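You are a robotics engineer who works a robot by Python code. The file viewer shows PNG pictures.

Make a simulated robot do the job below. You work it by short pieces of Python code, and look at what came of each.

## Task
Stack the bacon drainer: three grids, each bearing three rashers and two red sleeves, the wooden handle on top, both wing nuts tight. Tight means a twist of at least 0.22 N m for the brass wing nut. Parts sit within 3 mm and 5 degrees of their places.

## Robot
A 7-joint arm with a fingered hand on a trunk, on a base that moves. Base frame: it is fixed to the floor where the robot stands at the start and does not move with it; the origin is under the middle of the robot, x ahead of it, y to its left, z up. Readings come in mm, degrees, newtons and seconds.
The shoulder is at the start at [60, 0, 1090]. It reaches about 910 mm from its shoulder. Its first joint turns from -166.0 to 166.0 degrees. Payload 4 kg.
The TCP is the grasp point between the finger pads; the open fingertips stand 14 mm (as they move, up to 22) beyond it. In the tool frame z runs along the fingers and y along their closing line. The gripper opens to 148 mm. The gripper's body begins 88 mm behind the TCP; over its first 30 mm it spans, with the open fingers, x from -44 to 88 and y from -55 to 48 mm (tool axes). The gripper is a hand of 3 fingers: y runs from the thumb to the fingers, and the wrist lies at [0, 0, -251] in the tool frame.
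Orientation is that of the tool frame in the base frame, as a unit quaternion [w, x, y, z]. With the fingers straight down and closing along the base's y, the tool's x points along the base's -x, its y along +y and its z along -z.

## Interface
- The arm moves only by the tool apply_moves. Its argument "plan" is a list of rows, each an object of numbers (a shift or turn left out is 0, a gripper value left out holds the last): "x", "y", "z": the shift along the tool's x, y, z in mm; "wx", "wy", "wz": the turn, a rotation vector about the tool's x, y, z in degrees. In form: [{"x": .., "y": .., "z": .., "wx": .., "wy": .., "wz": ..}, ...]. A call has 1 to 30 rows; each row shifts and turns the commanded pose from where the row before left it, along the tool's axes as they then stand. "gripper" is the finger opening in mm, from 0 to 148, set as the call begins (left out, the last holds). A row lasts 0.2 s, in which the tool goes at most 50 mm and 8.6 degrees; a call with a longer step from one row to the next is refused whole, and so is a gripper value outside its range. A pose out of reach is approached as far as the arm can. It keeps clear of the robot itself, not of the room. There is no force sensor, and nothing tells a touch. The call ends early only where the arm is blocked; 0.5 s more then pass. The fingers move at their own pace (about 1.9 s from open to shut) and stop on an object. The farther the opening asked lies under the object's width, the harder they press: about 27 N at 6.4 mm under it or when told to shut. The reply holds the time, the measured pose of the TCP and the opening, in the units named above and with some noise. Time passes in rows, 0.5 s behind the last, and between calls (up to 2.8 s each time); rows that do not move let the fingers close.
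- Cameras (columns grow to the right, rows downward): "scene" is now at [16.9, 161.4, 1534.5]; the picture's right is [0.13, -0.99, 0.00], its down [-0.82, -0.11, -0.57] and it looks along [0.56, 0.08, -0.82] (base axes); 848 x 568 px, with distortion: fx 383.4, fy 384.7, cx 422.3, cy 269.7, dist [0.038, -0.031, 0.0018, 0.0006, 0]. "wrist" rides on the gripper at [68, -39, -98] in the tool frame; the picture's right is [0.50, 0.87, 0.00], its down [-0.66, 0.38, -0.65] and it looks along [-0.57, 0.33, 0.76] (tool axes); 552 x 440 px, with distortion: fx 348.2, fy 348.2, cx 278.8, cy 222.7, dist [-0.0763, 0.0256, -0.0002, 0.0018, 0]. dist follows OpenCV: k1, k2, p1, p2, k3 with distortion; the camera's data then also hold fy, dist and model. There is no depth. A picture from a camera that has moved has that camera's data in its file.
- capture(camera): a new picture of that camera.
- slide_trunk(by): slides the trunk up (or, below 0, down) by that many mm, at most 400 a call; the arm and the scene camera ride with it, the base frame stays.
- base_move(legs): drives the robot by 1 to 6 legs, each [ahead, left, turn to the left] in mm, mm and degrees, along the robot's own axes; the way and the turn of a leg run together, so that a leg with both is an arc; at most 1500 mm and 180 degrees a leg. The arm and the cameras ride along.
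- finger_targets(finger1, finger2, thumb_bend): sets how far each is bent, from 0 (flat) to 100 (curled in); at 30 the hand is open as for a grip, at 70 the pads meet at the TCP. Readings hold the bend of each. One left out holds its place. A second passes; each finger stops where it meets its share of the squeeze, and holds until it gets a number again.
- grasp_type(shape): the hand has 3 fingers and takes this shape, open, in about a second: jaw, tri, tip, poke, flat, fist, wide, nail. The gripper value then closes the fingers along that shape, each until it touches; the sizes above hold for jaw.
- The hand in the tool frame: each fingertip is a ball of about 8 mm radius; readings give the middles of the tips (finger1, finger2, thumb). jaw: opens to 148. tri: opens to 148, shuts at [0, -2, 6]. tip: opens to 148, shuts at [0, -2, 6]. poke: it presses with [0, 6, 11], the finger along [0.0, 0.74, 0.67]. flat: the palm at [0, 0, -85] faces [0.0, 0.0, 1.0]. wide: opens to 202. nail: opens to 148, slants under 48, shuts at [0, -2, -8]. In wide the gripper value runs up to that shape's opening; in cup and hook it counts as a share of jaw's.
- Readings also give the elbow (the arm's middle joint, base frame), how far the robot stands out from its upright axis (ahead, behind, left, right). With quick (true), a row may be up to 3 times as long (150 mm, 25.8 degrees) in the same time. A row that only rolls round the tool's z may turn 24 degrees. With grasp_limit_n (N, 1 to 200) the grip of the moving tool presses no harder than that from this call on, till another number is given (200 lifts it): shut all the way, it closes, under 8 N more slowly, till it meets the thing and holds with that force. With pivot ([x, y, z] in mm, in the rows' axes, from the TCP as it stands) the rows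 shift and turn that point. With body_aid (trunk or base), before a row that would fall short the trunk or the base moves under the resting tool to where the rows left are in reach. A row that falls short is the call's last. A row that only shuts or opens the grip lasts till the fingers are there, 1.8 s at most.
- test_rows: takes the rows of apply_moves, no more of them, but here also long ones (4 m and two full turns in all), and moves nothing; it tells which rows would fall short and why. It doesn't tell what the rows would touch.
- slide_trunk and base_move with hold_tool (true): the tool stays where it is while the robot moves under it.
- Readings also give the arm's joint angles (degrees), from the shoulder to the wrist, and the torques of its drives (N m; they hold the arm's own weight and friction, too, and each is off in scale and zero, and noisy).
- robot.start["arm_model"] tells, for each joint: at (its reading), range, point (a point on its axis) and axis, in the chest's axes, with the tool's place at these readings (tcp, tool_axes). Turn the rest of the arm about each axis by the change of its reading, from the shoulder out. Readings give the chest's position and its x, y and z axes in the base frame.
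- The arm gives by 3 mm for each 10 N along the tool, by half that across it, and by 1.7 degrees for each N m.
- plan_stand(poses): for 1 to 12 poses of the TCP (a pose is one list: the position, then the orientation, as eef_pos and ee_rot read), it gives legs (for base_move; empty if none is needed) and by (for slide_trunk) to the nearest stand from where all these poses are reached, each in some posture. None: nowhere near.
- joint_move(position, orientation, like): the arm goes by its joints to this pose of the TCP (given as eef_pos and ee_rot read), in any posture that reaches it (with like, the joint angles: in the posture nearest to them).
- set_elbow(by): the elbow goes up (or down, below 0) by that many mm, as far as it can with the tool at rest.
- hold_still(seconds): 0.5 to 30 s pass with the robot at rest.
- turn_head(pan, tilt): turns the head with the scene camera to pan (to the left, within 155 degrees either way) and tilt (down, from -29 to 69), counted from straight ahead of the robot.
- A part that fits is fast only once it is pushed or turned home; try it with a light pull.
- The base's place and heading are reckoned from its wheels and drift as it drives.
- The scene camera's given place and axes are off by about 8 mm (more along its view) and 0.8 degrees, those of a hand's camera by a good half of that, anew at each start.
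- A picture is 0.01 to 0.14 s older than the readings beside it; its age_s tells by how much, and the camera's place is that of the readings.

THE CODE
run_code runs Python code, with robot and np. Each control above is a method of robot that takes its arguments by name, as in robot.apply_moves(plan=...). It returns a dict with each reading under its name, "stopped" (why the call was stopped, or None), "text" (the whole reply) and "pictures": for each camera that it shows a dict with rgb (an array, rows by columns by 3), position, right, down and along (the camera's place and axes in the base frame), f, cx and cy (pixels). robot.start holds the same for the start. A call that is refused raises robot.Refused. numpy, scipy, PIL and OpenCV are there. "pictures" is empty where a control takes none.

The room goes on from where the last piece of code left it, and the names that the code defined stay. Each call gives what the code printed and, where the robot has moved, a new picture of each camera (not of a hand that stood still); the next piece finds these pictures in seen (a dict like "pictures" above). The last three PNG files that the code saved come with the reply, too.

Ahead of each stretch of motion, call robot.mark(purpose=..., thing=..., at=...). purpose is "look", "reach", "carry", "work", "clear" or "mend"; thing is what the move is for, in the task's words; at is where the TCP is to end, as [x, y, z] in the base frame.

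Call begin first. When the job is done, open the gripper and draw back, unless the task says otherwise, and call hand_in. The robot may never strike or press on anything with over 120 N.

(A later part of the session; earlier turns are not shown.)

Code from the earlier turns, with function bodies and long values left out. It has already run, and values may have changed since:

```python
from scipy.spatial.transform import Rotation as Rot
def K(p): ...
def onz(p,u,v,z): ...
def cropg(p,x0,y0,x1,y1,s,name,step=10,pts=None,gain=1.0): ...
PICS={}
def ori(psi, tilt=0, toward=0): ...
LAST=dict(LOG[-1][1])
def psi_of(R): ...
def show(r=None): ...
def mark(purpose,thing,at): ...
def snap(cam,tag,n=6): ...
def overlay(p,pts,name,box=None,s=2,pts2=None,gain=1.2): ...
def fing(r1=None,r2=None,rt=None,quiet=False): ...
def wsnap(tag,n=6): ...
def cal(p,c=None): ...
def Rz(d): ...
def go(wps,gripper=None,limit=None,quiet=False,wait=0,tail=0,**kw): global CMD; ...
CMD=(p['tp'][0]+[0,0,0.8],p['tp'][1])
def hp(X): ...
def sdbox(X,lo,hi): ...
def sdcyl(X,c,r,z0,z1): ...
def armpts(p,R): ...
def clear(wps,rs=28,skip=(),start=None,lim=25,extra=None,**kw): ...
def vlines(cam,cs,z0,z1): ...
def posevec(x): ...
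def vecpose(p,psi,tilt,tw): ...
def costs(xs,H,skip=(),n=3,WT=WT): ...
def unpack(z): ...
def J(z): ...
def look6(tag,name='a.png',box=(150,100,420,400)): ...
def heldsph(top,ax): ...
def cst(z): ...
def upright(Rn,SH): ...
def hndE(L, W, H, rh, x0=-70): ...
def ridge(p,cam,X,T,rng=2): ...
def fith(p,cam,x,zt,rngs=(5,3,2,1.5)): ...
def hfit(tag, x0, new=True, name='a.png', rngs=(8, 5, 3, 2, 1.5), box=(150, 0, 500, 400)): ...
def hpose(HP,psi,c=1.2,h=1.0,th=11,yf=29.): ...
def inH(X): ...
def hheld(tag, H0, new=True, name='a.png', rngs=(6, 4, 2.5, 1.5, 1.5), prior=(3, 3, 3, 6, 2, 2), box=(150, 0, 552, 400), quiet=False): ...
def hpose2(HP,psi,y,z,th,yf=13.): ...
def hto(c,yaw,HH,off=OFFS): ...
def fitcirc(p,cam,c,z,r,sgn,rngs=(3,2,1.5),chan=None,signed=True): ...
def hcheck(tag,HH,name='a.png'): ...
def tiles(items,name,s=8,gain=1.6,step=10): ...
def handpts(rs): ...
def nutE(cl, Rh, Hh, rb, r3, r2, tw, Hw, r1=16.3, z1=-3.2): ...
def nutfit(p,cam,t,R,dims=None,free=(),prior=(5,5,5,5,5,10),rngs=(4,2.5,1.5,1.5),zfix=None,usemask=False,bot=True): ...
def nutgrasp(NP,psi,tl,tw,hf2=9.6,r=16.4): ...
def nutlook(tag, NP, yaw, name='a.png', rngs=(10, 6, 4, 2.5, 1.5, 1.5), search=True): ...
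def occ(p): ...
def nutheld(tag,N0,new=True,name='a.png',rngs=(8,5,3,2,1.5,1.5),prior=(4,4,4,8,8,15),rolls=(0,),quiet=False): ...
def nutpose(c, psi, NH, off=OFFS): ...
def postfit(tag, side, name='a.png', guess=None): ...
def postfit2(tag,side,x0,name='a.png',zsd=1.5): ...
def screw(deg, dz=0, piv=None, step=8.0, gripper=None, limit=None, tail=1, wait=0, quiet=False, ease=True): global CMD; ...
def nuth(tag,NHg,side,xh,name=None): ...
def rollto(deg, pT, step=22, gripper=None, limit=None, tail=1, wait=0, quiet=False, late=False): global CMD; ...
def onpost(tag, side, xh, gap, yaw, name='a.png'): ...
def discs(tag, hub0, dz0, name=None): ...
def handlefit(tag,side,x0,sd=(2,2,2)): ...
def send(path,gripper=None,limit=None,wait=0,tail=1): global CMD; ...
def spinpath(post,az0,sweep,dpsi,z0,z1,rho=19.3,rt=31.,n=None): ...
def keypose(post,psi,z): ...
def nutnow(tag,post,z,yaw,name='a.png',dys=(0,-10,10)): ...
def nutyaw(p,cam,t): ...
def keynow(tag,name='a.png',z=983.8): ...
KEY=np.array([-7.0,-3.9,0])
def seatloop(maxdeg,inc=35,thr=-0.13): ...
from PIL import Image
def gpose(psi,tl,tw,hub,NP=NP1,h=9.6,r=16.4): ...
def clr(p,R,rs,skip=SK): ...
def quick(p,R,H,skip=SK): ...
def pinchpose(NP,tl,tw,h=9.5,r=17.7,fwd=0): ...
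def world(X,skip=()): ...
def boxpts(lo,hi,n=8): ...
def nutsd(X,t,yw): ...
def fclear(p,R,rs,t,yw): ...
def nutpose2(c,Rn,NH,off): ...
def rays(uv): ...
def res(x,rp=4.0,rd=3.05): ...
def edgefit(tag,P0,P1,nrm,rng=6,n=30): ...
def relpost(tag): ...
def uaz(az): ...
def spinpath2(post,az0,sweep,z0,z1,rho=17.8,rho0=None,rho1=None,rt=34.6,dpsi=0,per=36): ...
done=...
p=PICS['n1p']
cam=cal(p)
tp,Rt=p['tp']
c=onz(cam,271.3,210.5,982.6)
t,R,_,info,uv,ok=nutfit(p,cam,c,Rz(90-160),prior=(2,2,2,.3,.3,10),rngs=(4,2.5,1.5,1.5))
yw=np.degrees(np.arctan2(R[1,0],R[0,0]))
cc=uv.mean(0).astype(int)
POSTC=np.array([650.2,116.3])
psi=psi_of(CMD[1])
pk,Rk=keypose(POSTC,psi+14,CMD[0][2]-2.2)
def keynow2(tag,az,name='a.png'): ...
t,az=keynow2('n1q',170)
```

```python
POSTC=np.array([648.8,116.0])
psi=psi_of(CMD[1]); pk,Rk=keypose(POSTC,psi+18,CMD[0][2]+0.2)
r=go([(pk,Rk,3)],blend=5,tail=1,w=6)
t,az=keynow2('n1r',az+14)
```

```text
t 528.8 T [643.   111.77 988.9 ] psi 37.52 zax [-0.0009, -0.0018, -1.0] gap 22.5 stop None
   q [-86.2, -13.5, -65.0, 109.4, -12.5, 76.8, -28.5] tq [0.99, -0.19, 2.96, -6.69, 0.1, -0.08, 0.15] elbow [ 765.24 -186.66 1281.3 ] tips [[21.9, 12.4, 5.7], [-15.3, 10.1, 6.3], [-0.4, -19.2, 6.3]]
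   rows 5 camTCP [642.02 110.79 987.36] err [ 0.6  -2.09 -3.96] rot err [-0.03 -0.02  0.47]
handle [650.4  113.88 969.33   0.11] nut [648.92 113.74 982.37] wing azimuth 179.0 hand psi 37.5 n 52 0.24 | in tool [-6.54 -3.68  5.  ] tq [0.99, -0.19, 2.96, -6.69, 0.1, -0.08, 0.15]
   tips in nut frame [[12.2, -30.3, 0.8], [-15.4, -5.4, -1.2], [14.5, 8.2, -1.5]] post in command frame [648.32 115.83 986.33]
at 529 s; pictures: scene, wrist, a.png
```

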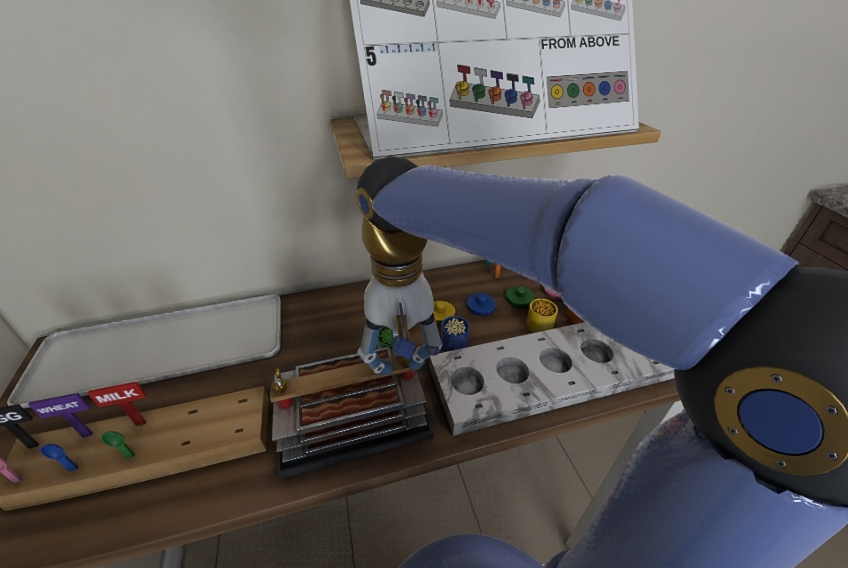

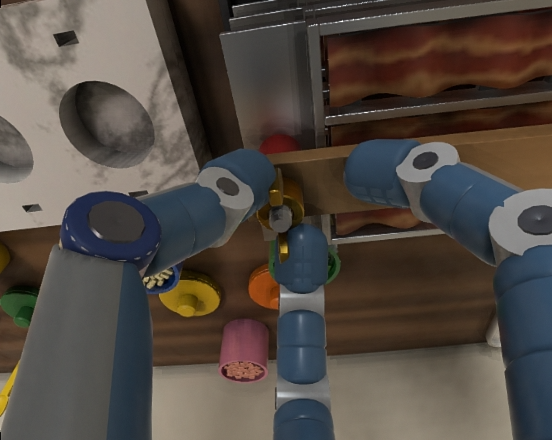

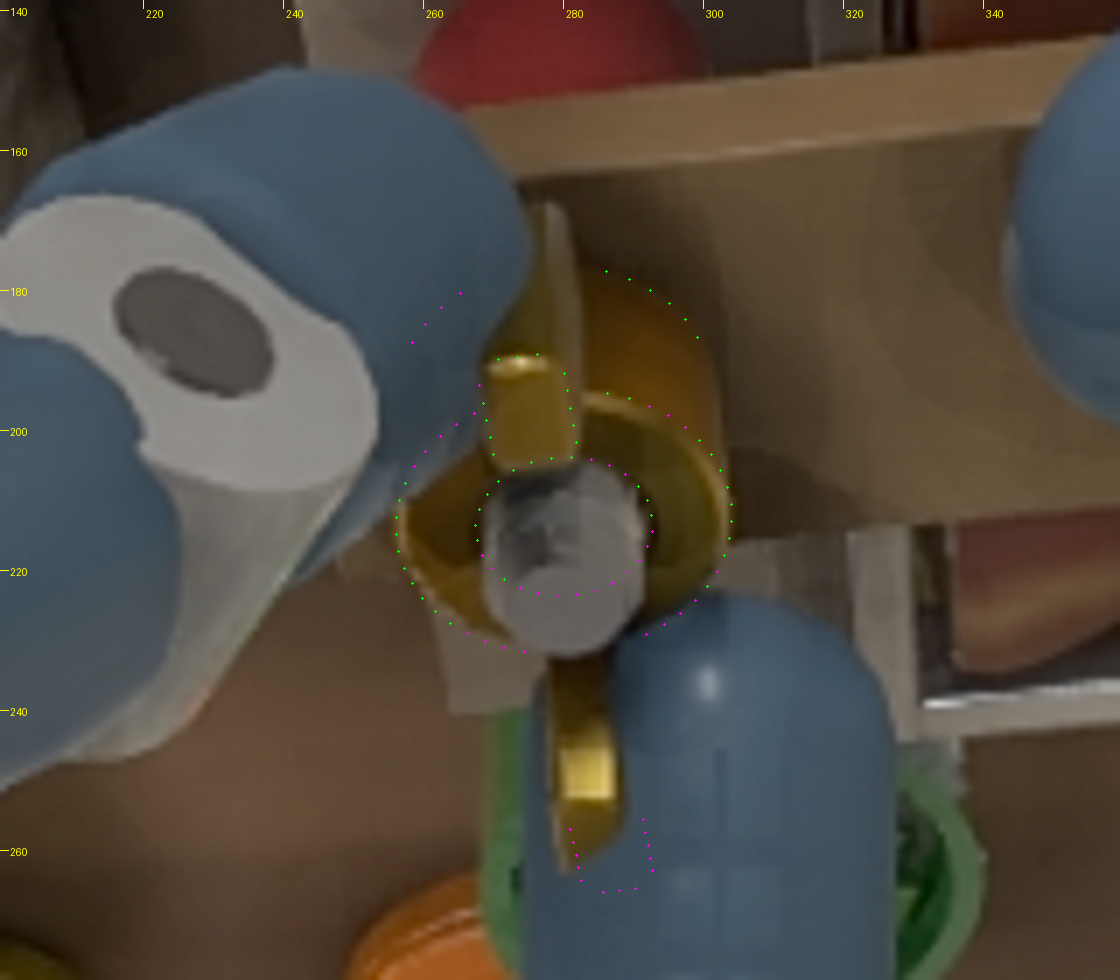

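```python
r=screw(20,piv=KEY,step=7,tail=1)
t,az=keynow2('n1s',az+15)
```

```text
t 530.1 T [642.56 114.6  990.9 ] psi 57.18 zax [0.0052, -0.0064, -1.0] gap 22.5 stop None
   q [-80.9, -9.8, -62.7, 108.7, -9.0, 76.3, -12.8] tq [0.24, -1.46, 2.85, -7.4, 0.5, -0.33, 0.31] elbow [ 746.18 -187.9  1282.4 ] tips [[21.9, 12.4, 5.7], [-12.4, 10.2, 5.5], [-0.4, -19.2, 6.3]]
   turn left [190.0, -210.0] CMD [640.8  115.6  991.32]
handle [650.59 114.83 970.96   0.11] nut [648.62 112.91 986.84] wing azimuth 195.0 hand psi 57.2 n 53 0.15 | in tool [-3.97 -4.63  2.13] tq [0.24, -1.46, 2.85, -7.4, 0.5, -0.33, 0.31]
   tips in nut frame [[7.8, -30.1, -2.1], [-16.2, -5.5, -3.3], [12.5, 8.2, -4.4]] post in command frame [646.65 113.84 989.22]
at 530 s; pictures: scene, wrist, a.png
```

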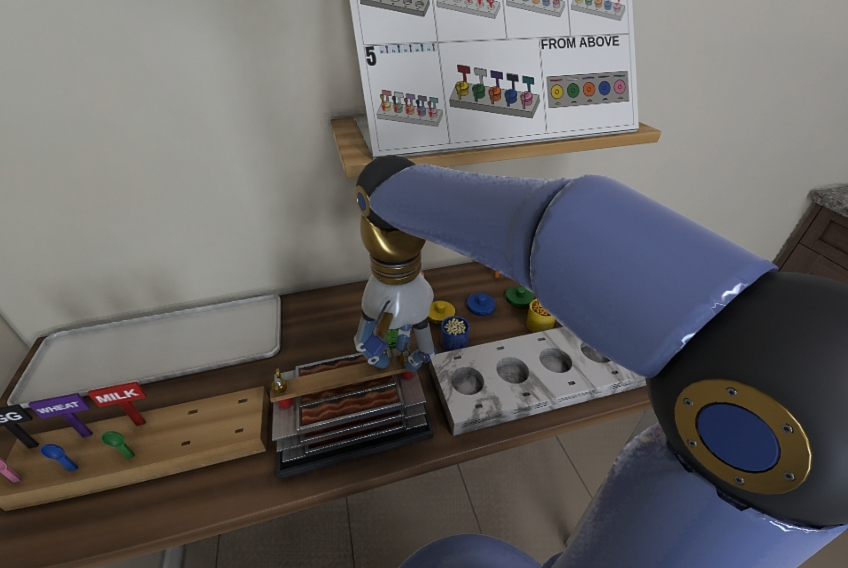

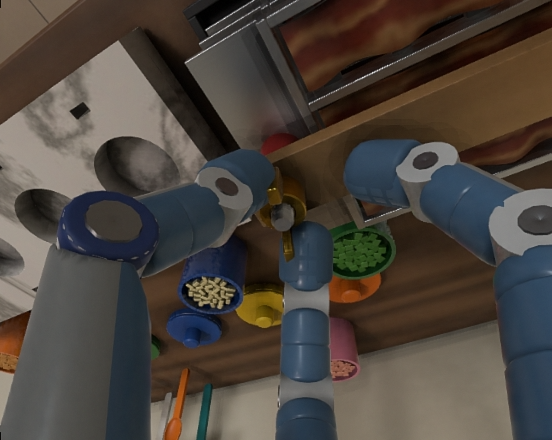

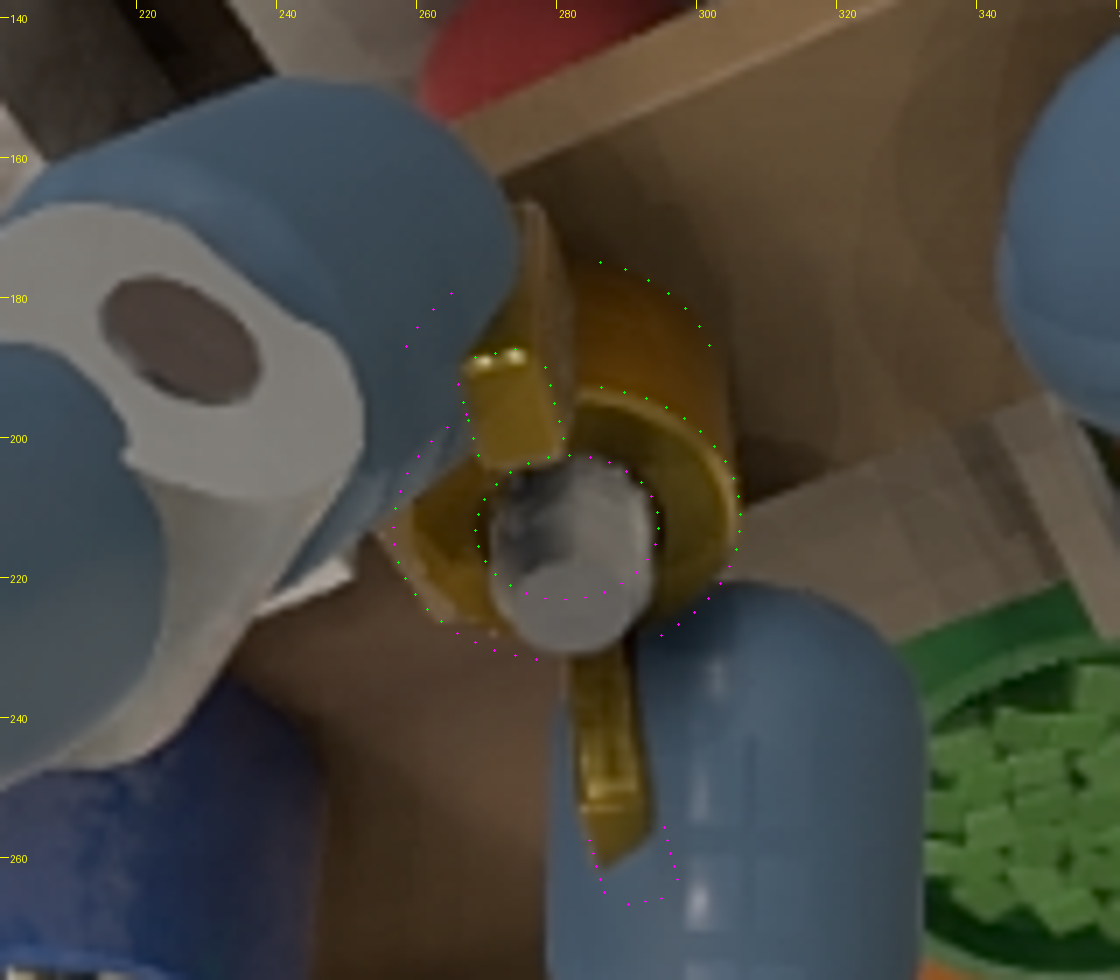

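```python
r=screw(7,piv=KEY,step=4,tail=1)
t,az=keynow2('n1t',az+5)
```

```text
t 530.9 T [642.11 115.97 990.3 ] psi 64.52 zax [0.0015, -0.0013, -1.0] gap 22.6 stop None
   q [-78.9, -9.2, -61.3, 108.8, -8.4, 76.0, -6.4] tq [-0.19, -1.69, 2.54, -8.4, 0.94, -0.79, 0.28] elbow [ 744.48 -191.68 1284.2 ] tips [[21.9, 12.4, 5.7], [-12.4, 10.2, 5.5], [0.0, -18.9, 6.4]]
   turn left [180.0, -220.0] CMD [640.81 116.58 991.32]
handle [649.56 114.19 969.74   0.09] nut [649.78 113.6  983.7 ] wing azimuth 202.5 hand psi 64.4 n 55 0.26 | in tool [-5.32 -3.67  4.32] tq [-0.19, -1.69, 2.54, -8.4, 0.94, -0.79, 0.28]
   tips in nut frame [[9.6, -30.2, -0.4], [-14.5, -5.6, -1.1], [14.1, 7.7, -2.2]] post in command frame [647.2  115.55 987.02]
at 531 s; pictures: scene, wrist, a.png
```

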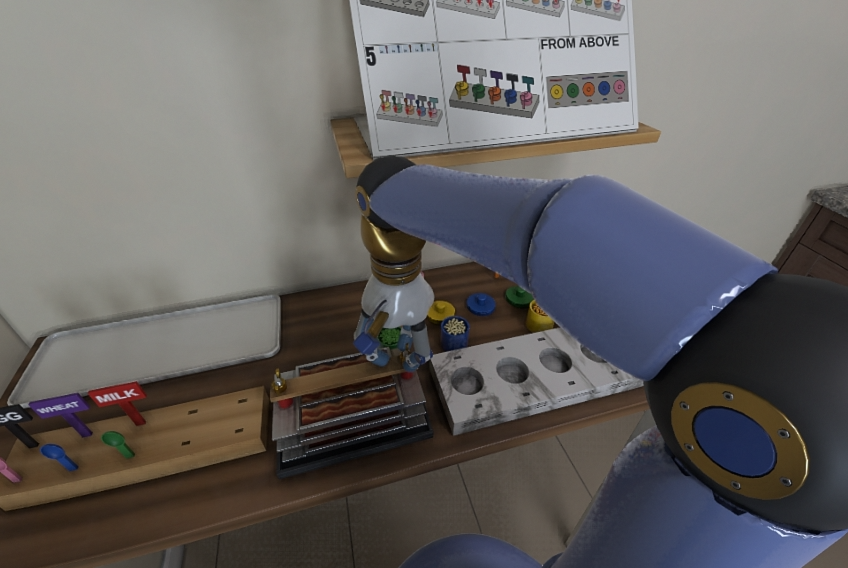

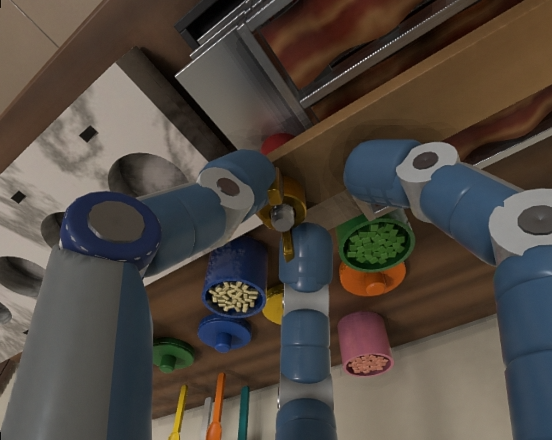

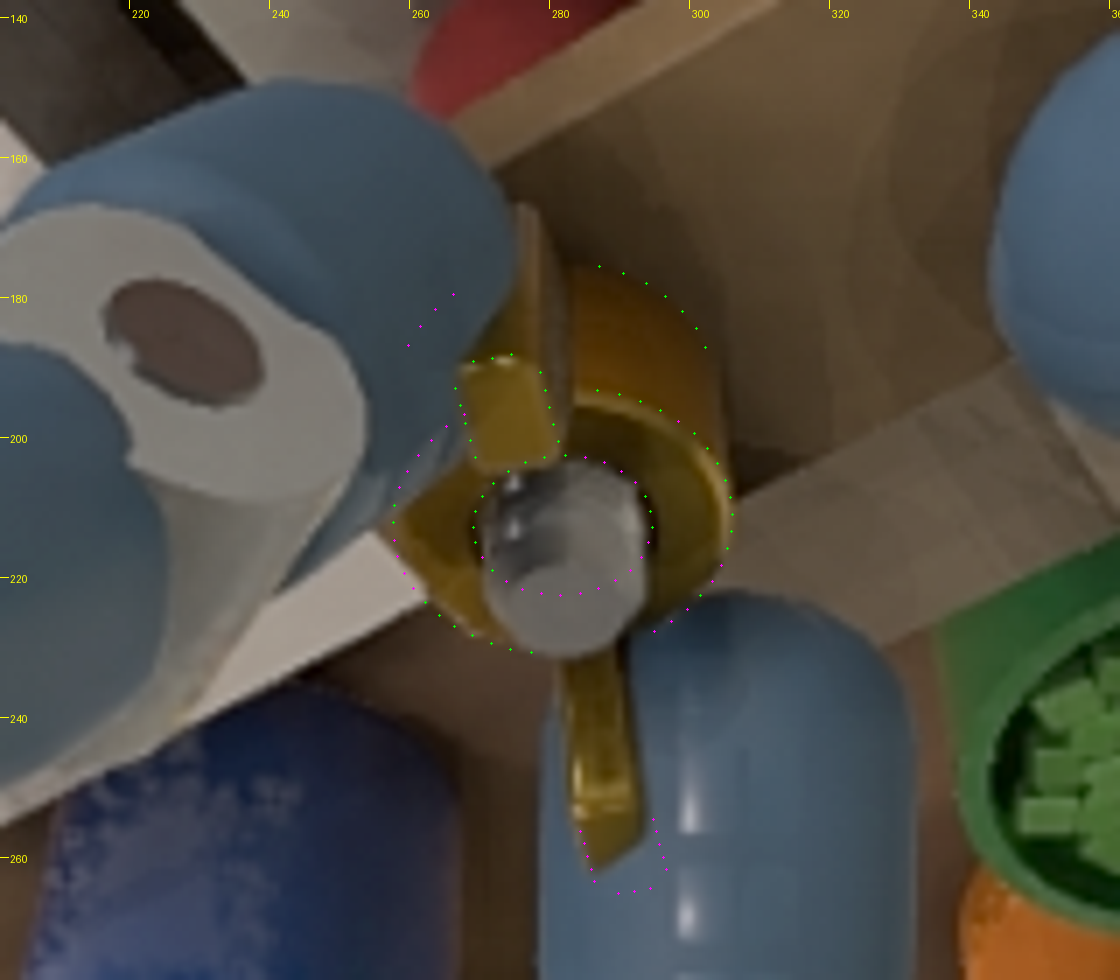

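```python
POSTC=np.array([649.3,116.0])
psi=psi_of(CMD[1]); pk,Rk=keypose(POSTC,psi+10,CMD[0][2]+0.3)
r=go([(pk,Rk,3)],blend=5,tail=1,w=5)
t,az=keynow2('n1u',az+8)
```

```text
t 532.0 T [643.62 116.9  991.  ] psi 74.26 zax [-0.0, -0.0028, -1.0] gap 23.6 stop None
   q [-76.6, -8.3, -60.1, 108.4, -7.2, 76.0, 2.1] tq [0.18, -2.31, 2.98, -8.08, 0.97, -0.37, 0.41] elbow [ 737.62 -190.98 1285.5 ] tips [[21.9, 12.4, 5.7], [-11.7, 12.7, 6.1], [-0.2, -19.7, 7.0]]
   rows 4 camTCP [643.68 116.25 989.31] err [ 2.15 -1.7  -2.31] rot err [-0.14  0.16  0.76]
handle [651.18 114.33 970.49  -0.09] nut [650.58 115.95 981.66] wing azimuth 207.4 hand psi 74.2 n 47 0.23 | in tool [-6.58 -2.16  7.63] tq [0.18, -2.31, 2.98, -8.08, 0.97, -0.37, 0.41]
   tips in nut frame [[8.8, -30.7, 2.3], [-14.4, -6.4, 1.2], [17.1, 7.3, 1.0]] post in command frame [648.43 117.65 983.97]
at 532 s; pictures: scene, wrist, a.png
```

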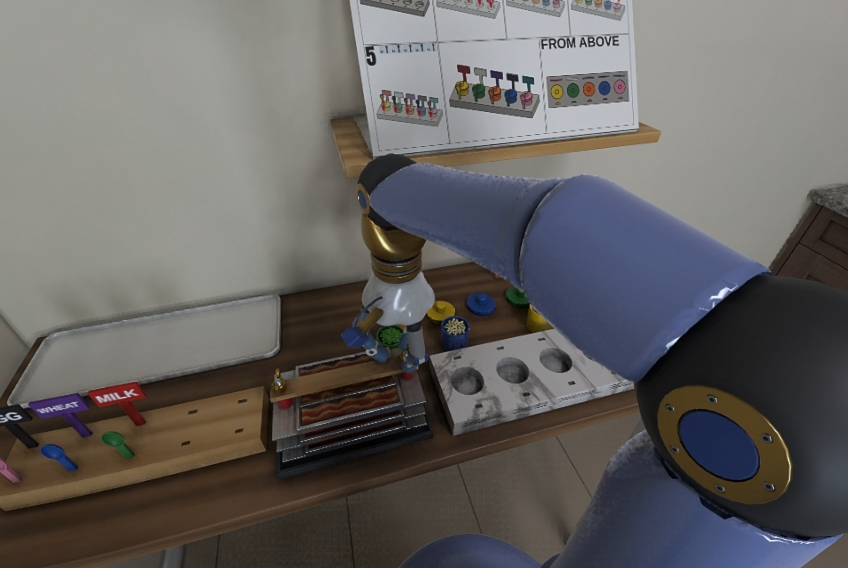

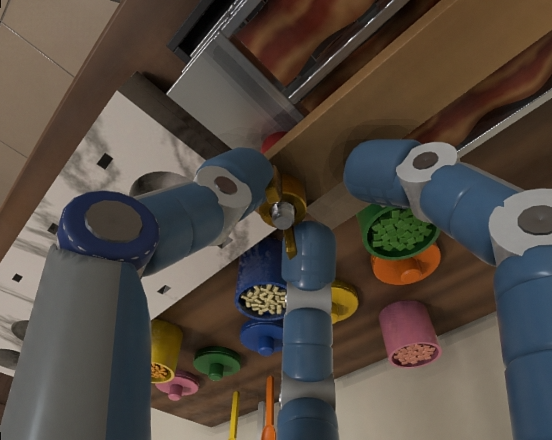

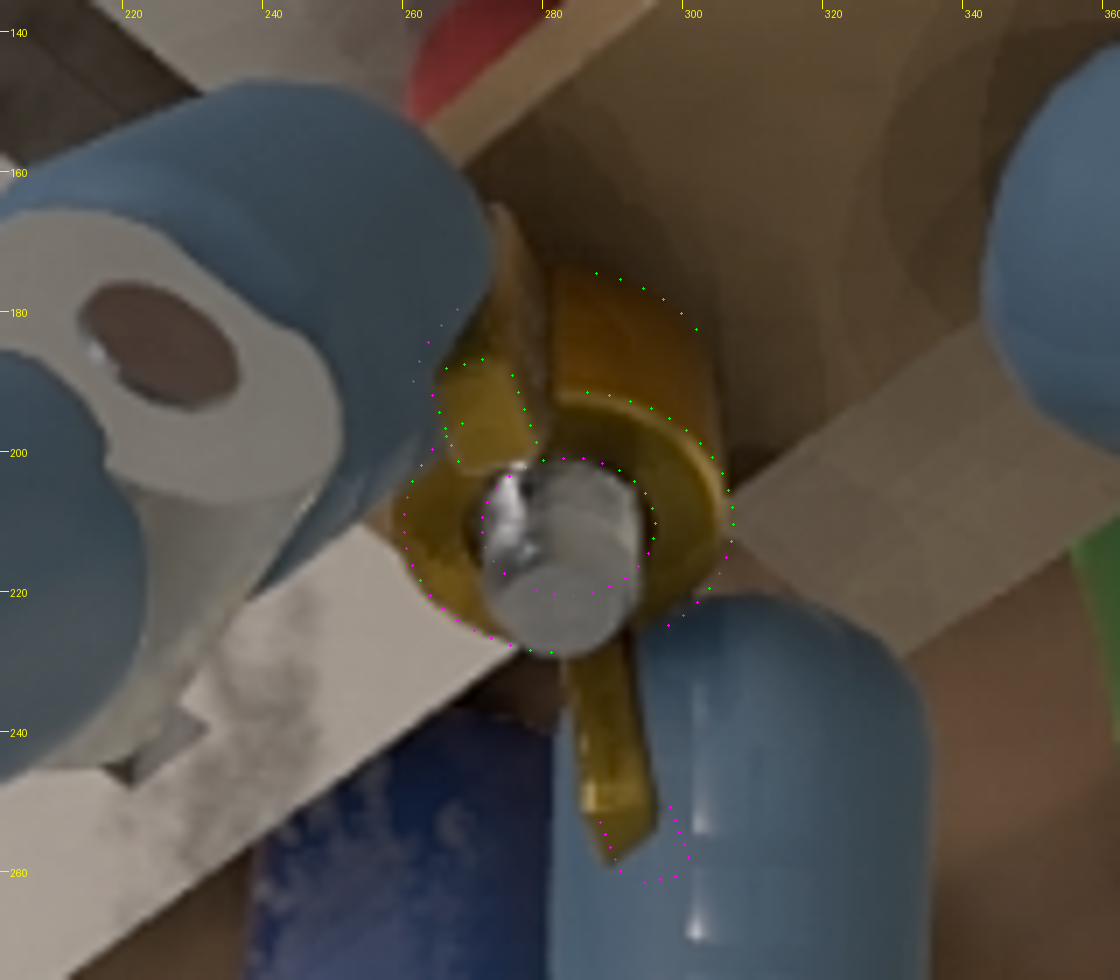

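```python
p0=CMD[0]; pf=np.array([585,20,1075.])
wps=[(p0+[0.8,-0.3,4],ori(61),8),(p0+[4,-2,36],ori(44),18),(pf,ori(34),30)]
clear(wps,rs=32,skip=('posts','handle'),lim=60,blend=15)
mark('clear','right wing nut',pf)
r=go(wps,gripper=50,blend=15,tail=1)
p=wsnap('fin_w',12); s=snap('scene','fin_s',12)
cropg(p,0,0,552,440,2,'a.png',step=0,gain=1.4)
cropg(s,250,320,450,490,6,'b.png',step=20,gain=1.3)
```

```text
9 rows; reach 454 elbow [ 726. -269. 1285.]
   stack    29.1 by thn at row 0 [642. 118. 992.]
t 534.2 T [ 586.96   20.19 1075.8 ] psi 33.91 zax [0.0027, 0.001, -1.0] gap 50.1 stop None
   q [-82.2, -24.0, -36.7, 105.8, -14.2, 93.8, -9.8] tq [0.05, 0.68, 2.88, -7.12, 0.08, 0.04, -0.06] elbow [ 814.44 -206.34 1267.7 ] tips [[29.1, 16.8, 6.0], [-29.8, 16.7, 6.4], [-0.5, -32.4, 5.3]]
   rows 10 camTCP [ 588.32   18.89 1074.6 ] err [ 3.32 -1.11 -0.4 ] rot err [ 0.06 -0.11  0.07]
at 534 s; pictures: scene, wrist, a.png, b.png
```

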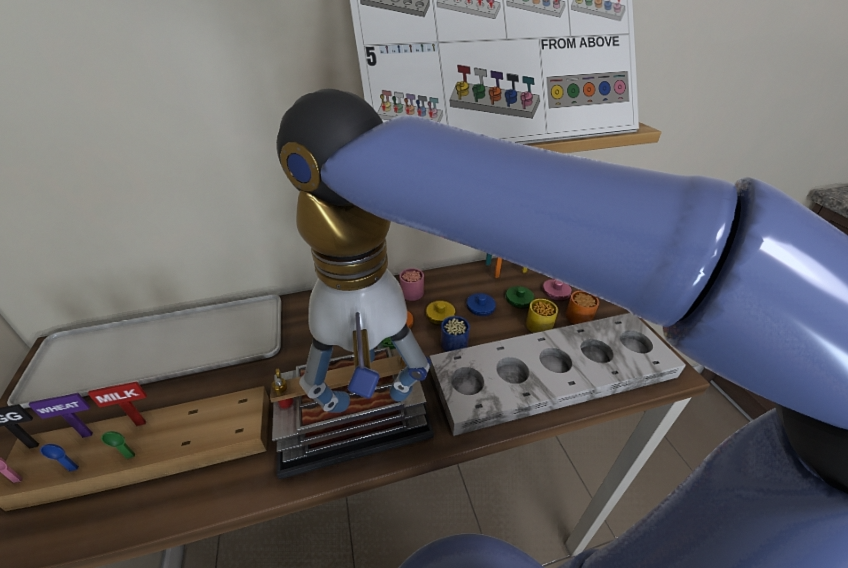

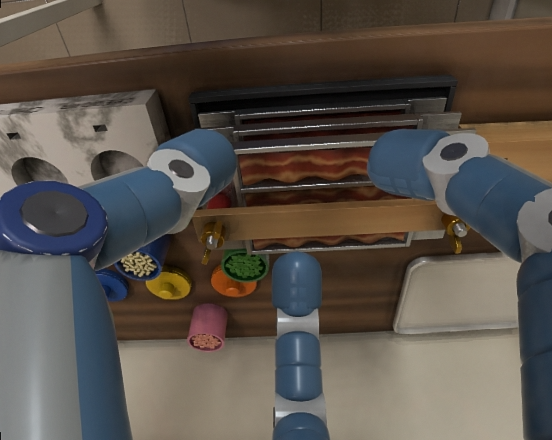

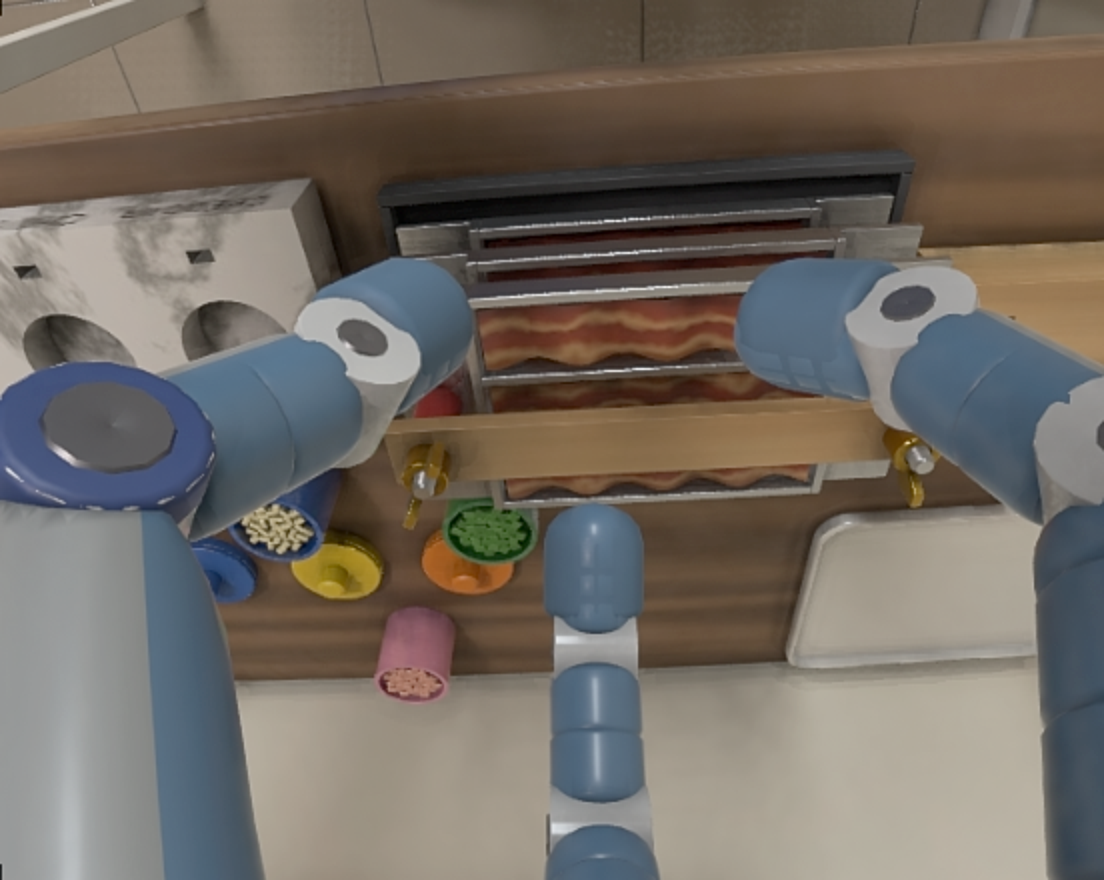

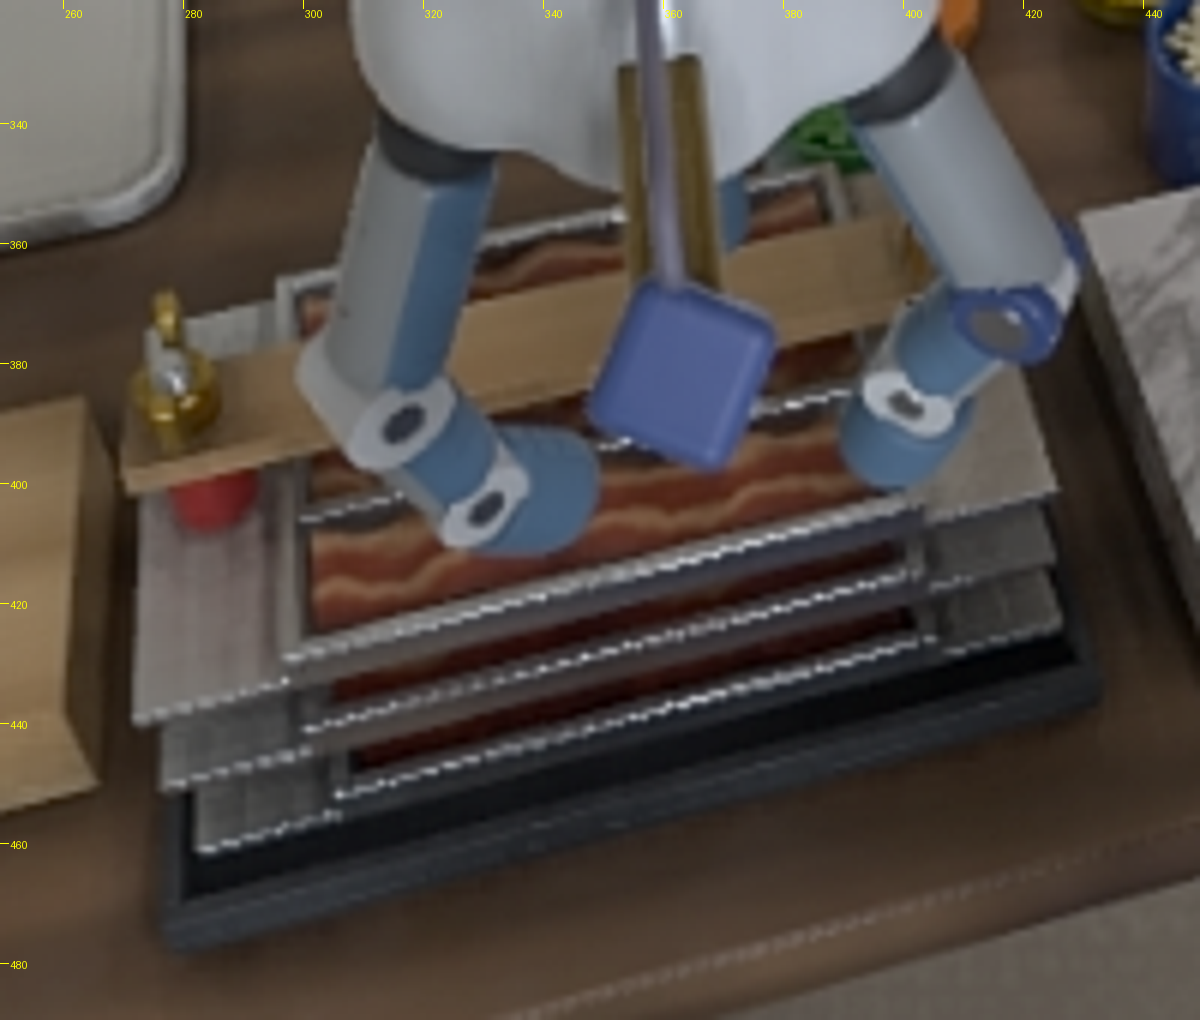

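```python
p=PICS['fin_w']; cam=cal(p); occ(p); ims=[]
for nm,c,az in(('right',(650.3,114.5,982.3),208),('left',(474.5,113.5,982.3),179.5)):
    t,R,_,info,uv,ok=nutfit(p,cam,np.array(c),Rz(90-az),prior=(4,4,1,.3,.3,15),rngs=(6,4,2.5,1.5,1.5))
    print(nm,t,'wing az %.1f'%((90-np.degrees(np.arctan2(R[1,0],R[0,0])))%360),info)
    m=uv.mean(0).astype(int); overlay(p,uv[ok],'t.png',(m[0]-32,m[1]-32,m[0]+32,m[1]+32),9,pts2=uv[~ok],gain=1.4); ims.append(Image.open('t.png').copy())
im=Image.new('RGB',(sum(i.width for i in ims),ims[0].height)); im.paste(ims[0],(0,0)); im.paste(ims[1],(ims[0].width,0)); im.save('a.png')
cropg(PICS['fin_s'],380,220,700,440,4,'b.png',step=0,gain=1.2)
cropg(PICS['fin_s'],0,280,300,520,4,'c.png',step=0,gain=1.2)
```

```text
right [648.63 111.12 986.92] wing az 208.8 {'n': 67, 'med': 0.34, 'sd': array([0.6 , 1.78, 1.97, 0.32, 0.73, 0.36])}
left [475.46 112.27 984.09] wing az 180.4 {'n': 54, 'med': 0.23, 'sd': array([1.02, 1.73, 1.72, 0.46, 0.41, 0.96])}
at 534 s; pictures: a.png, b.png, c.png
```

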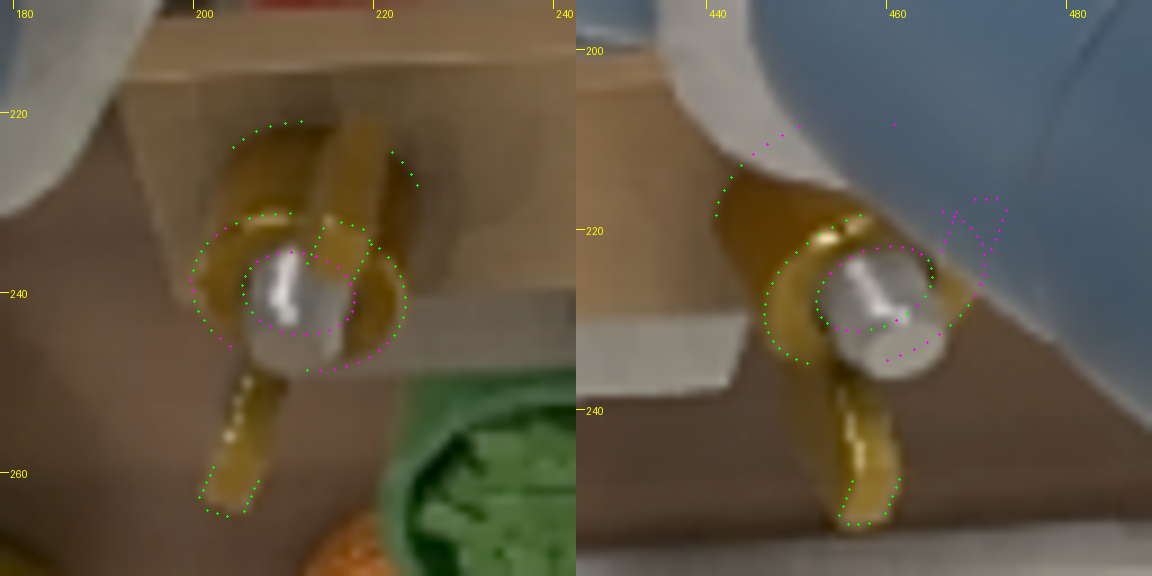

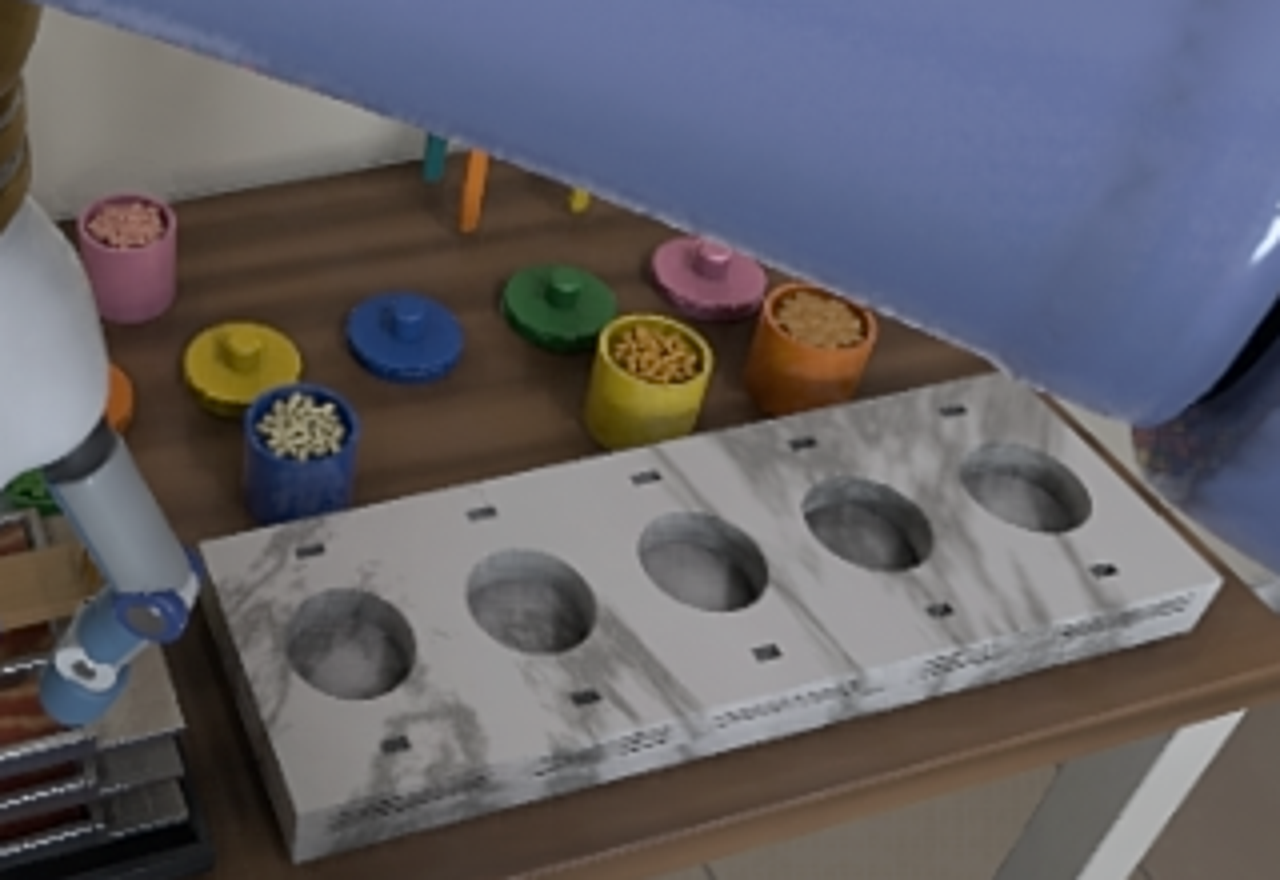

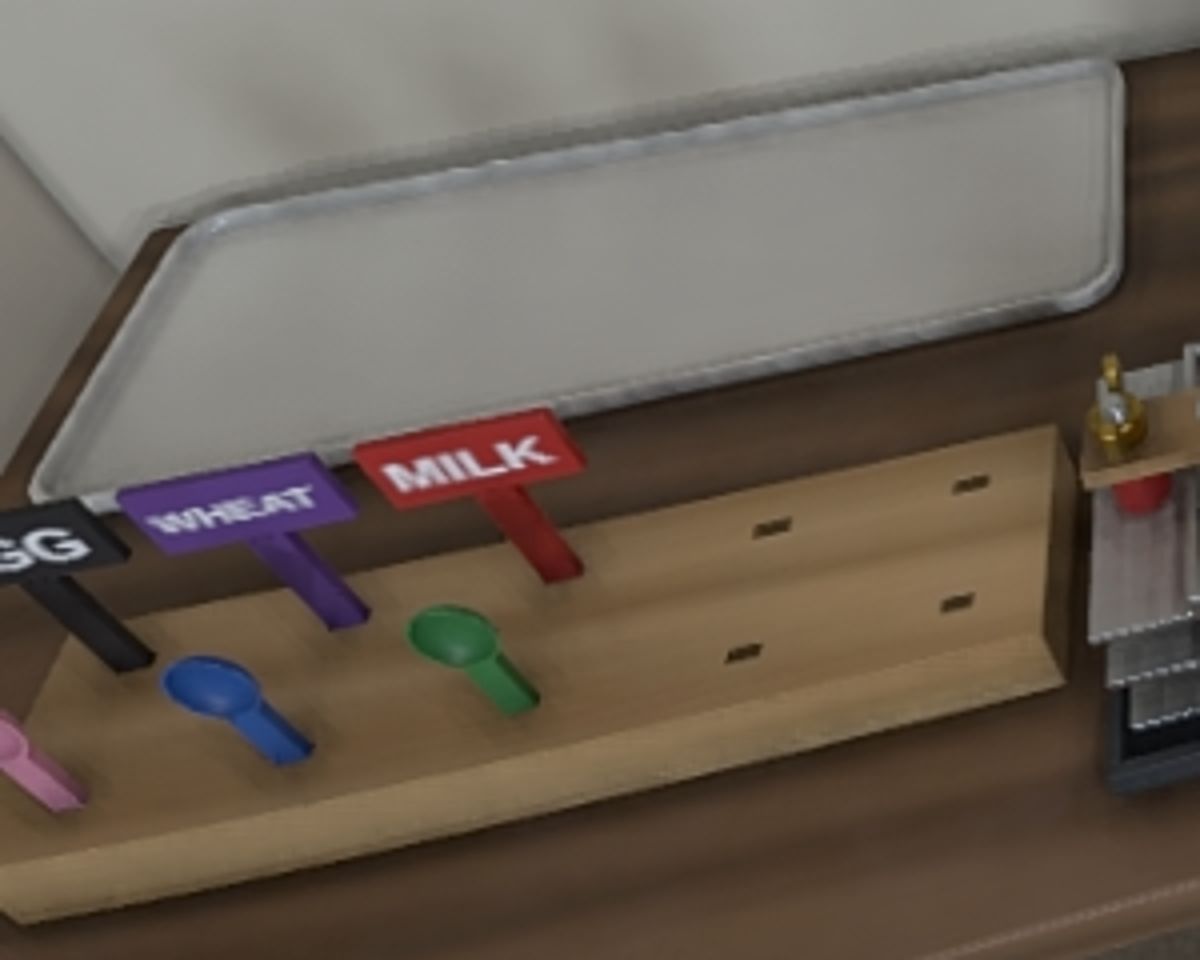

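Request:
hand_in()

```text
Handed in.
```

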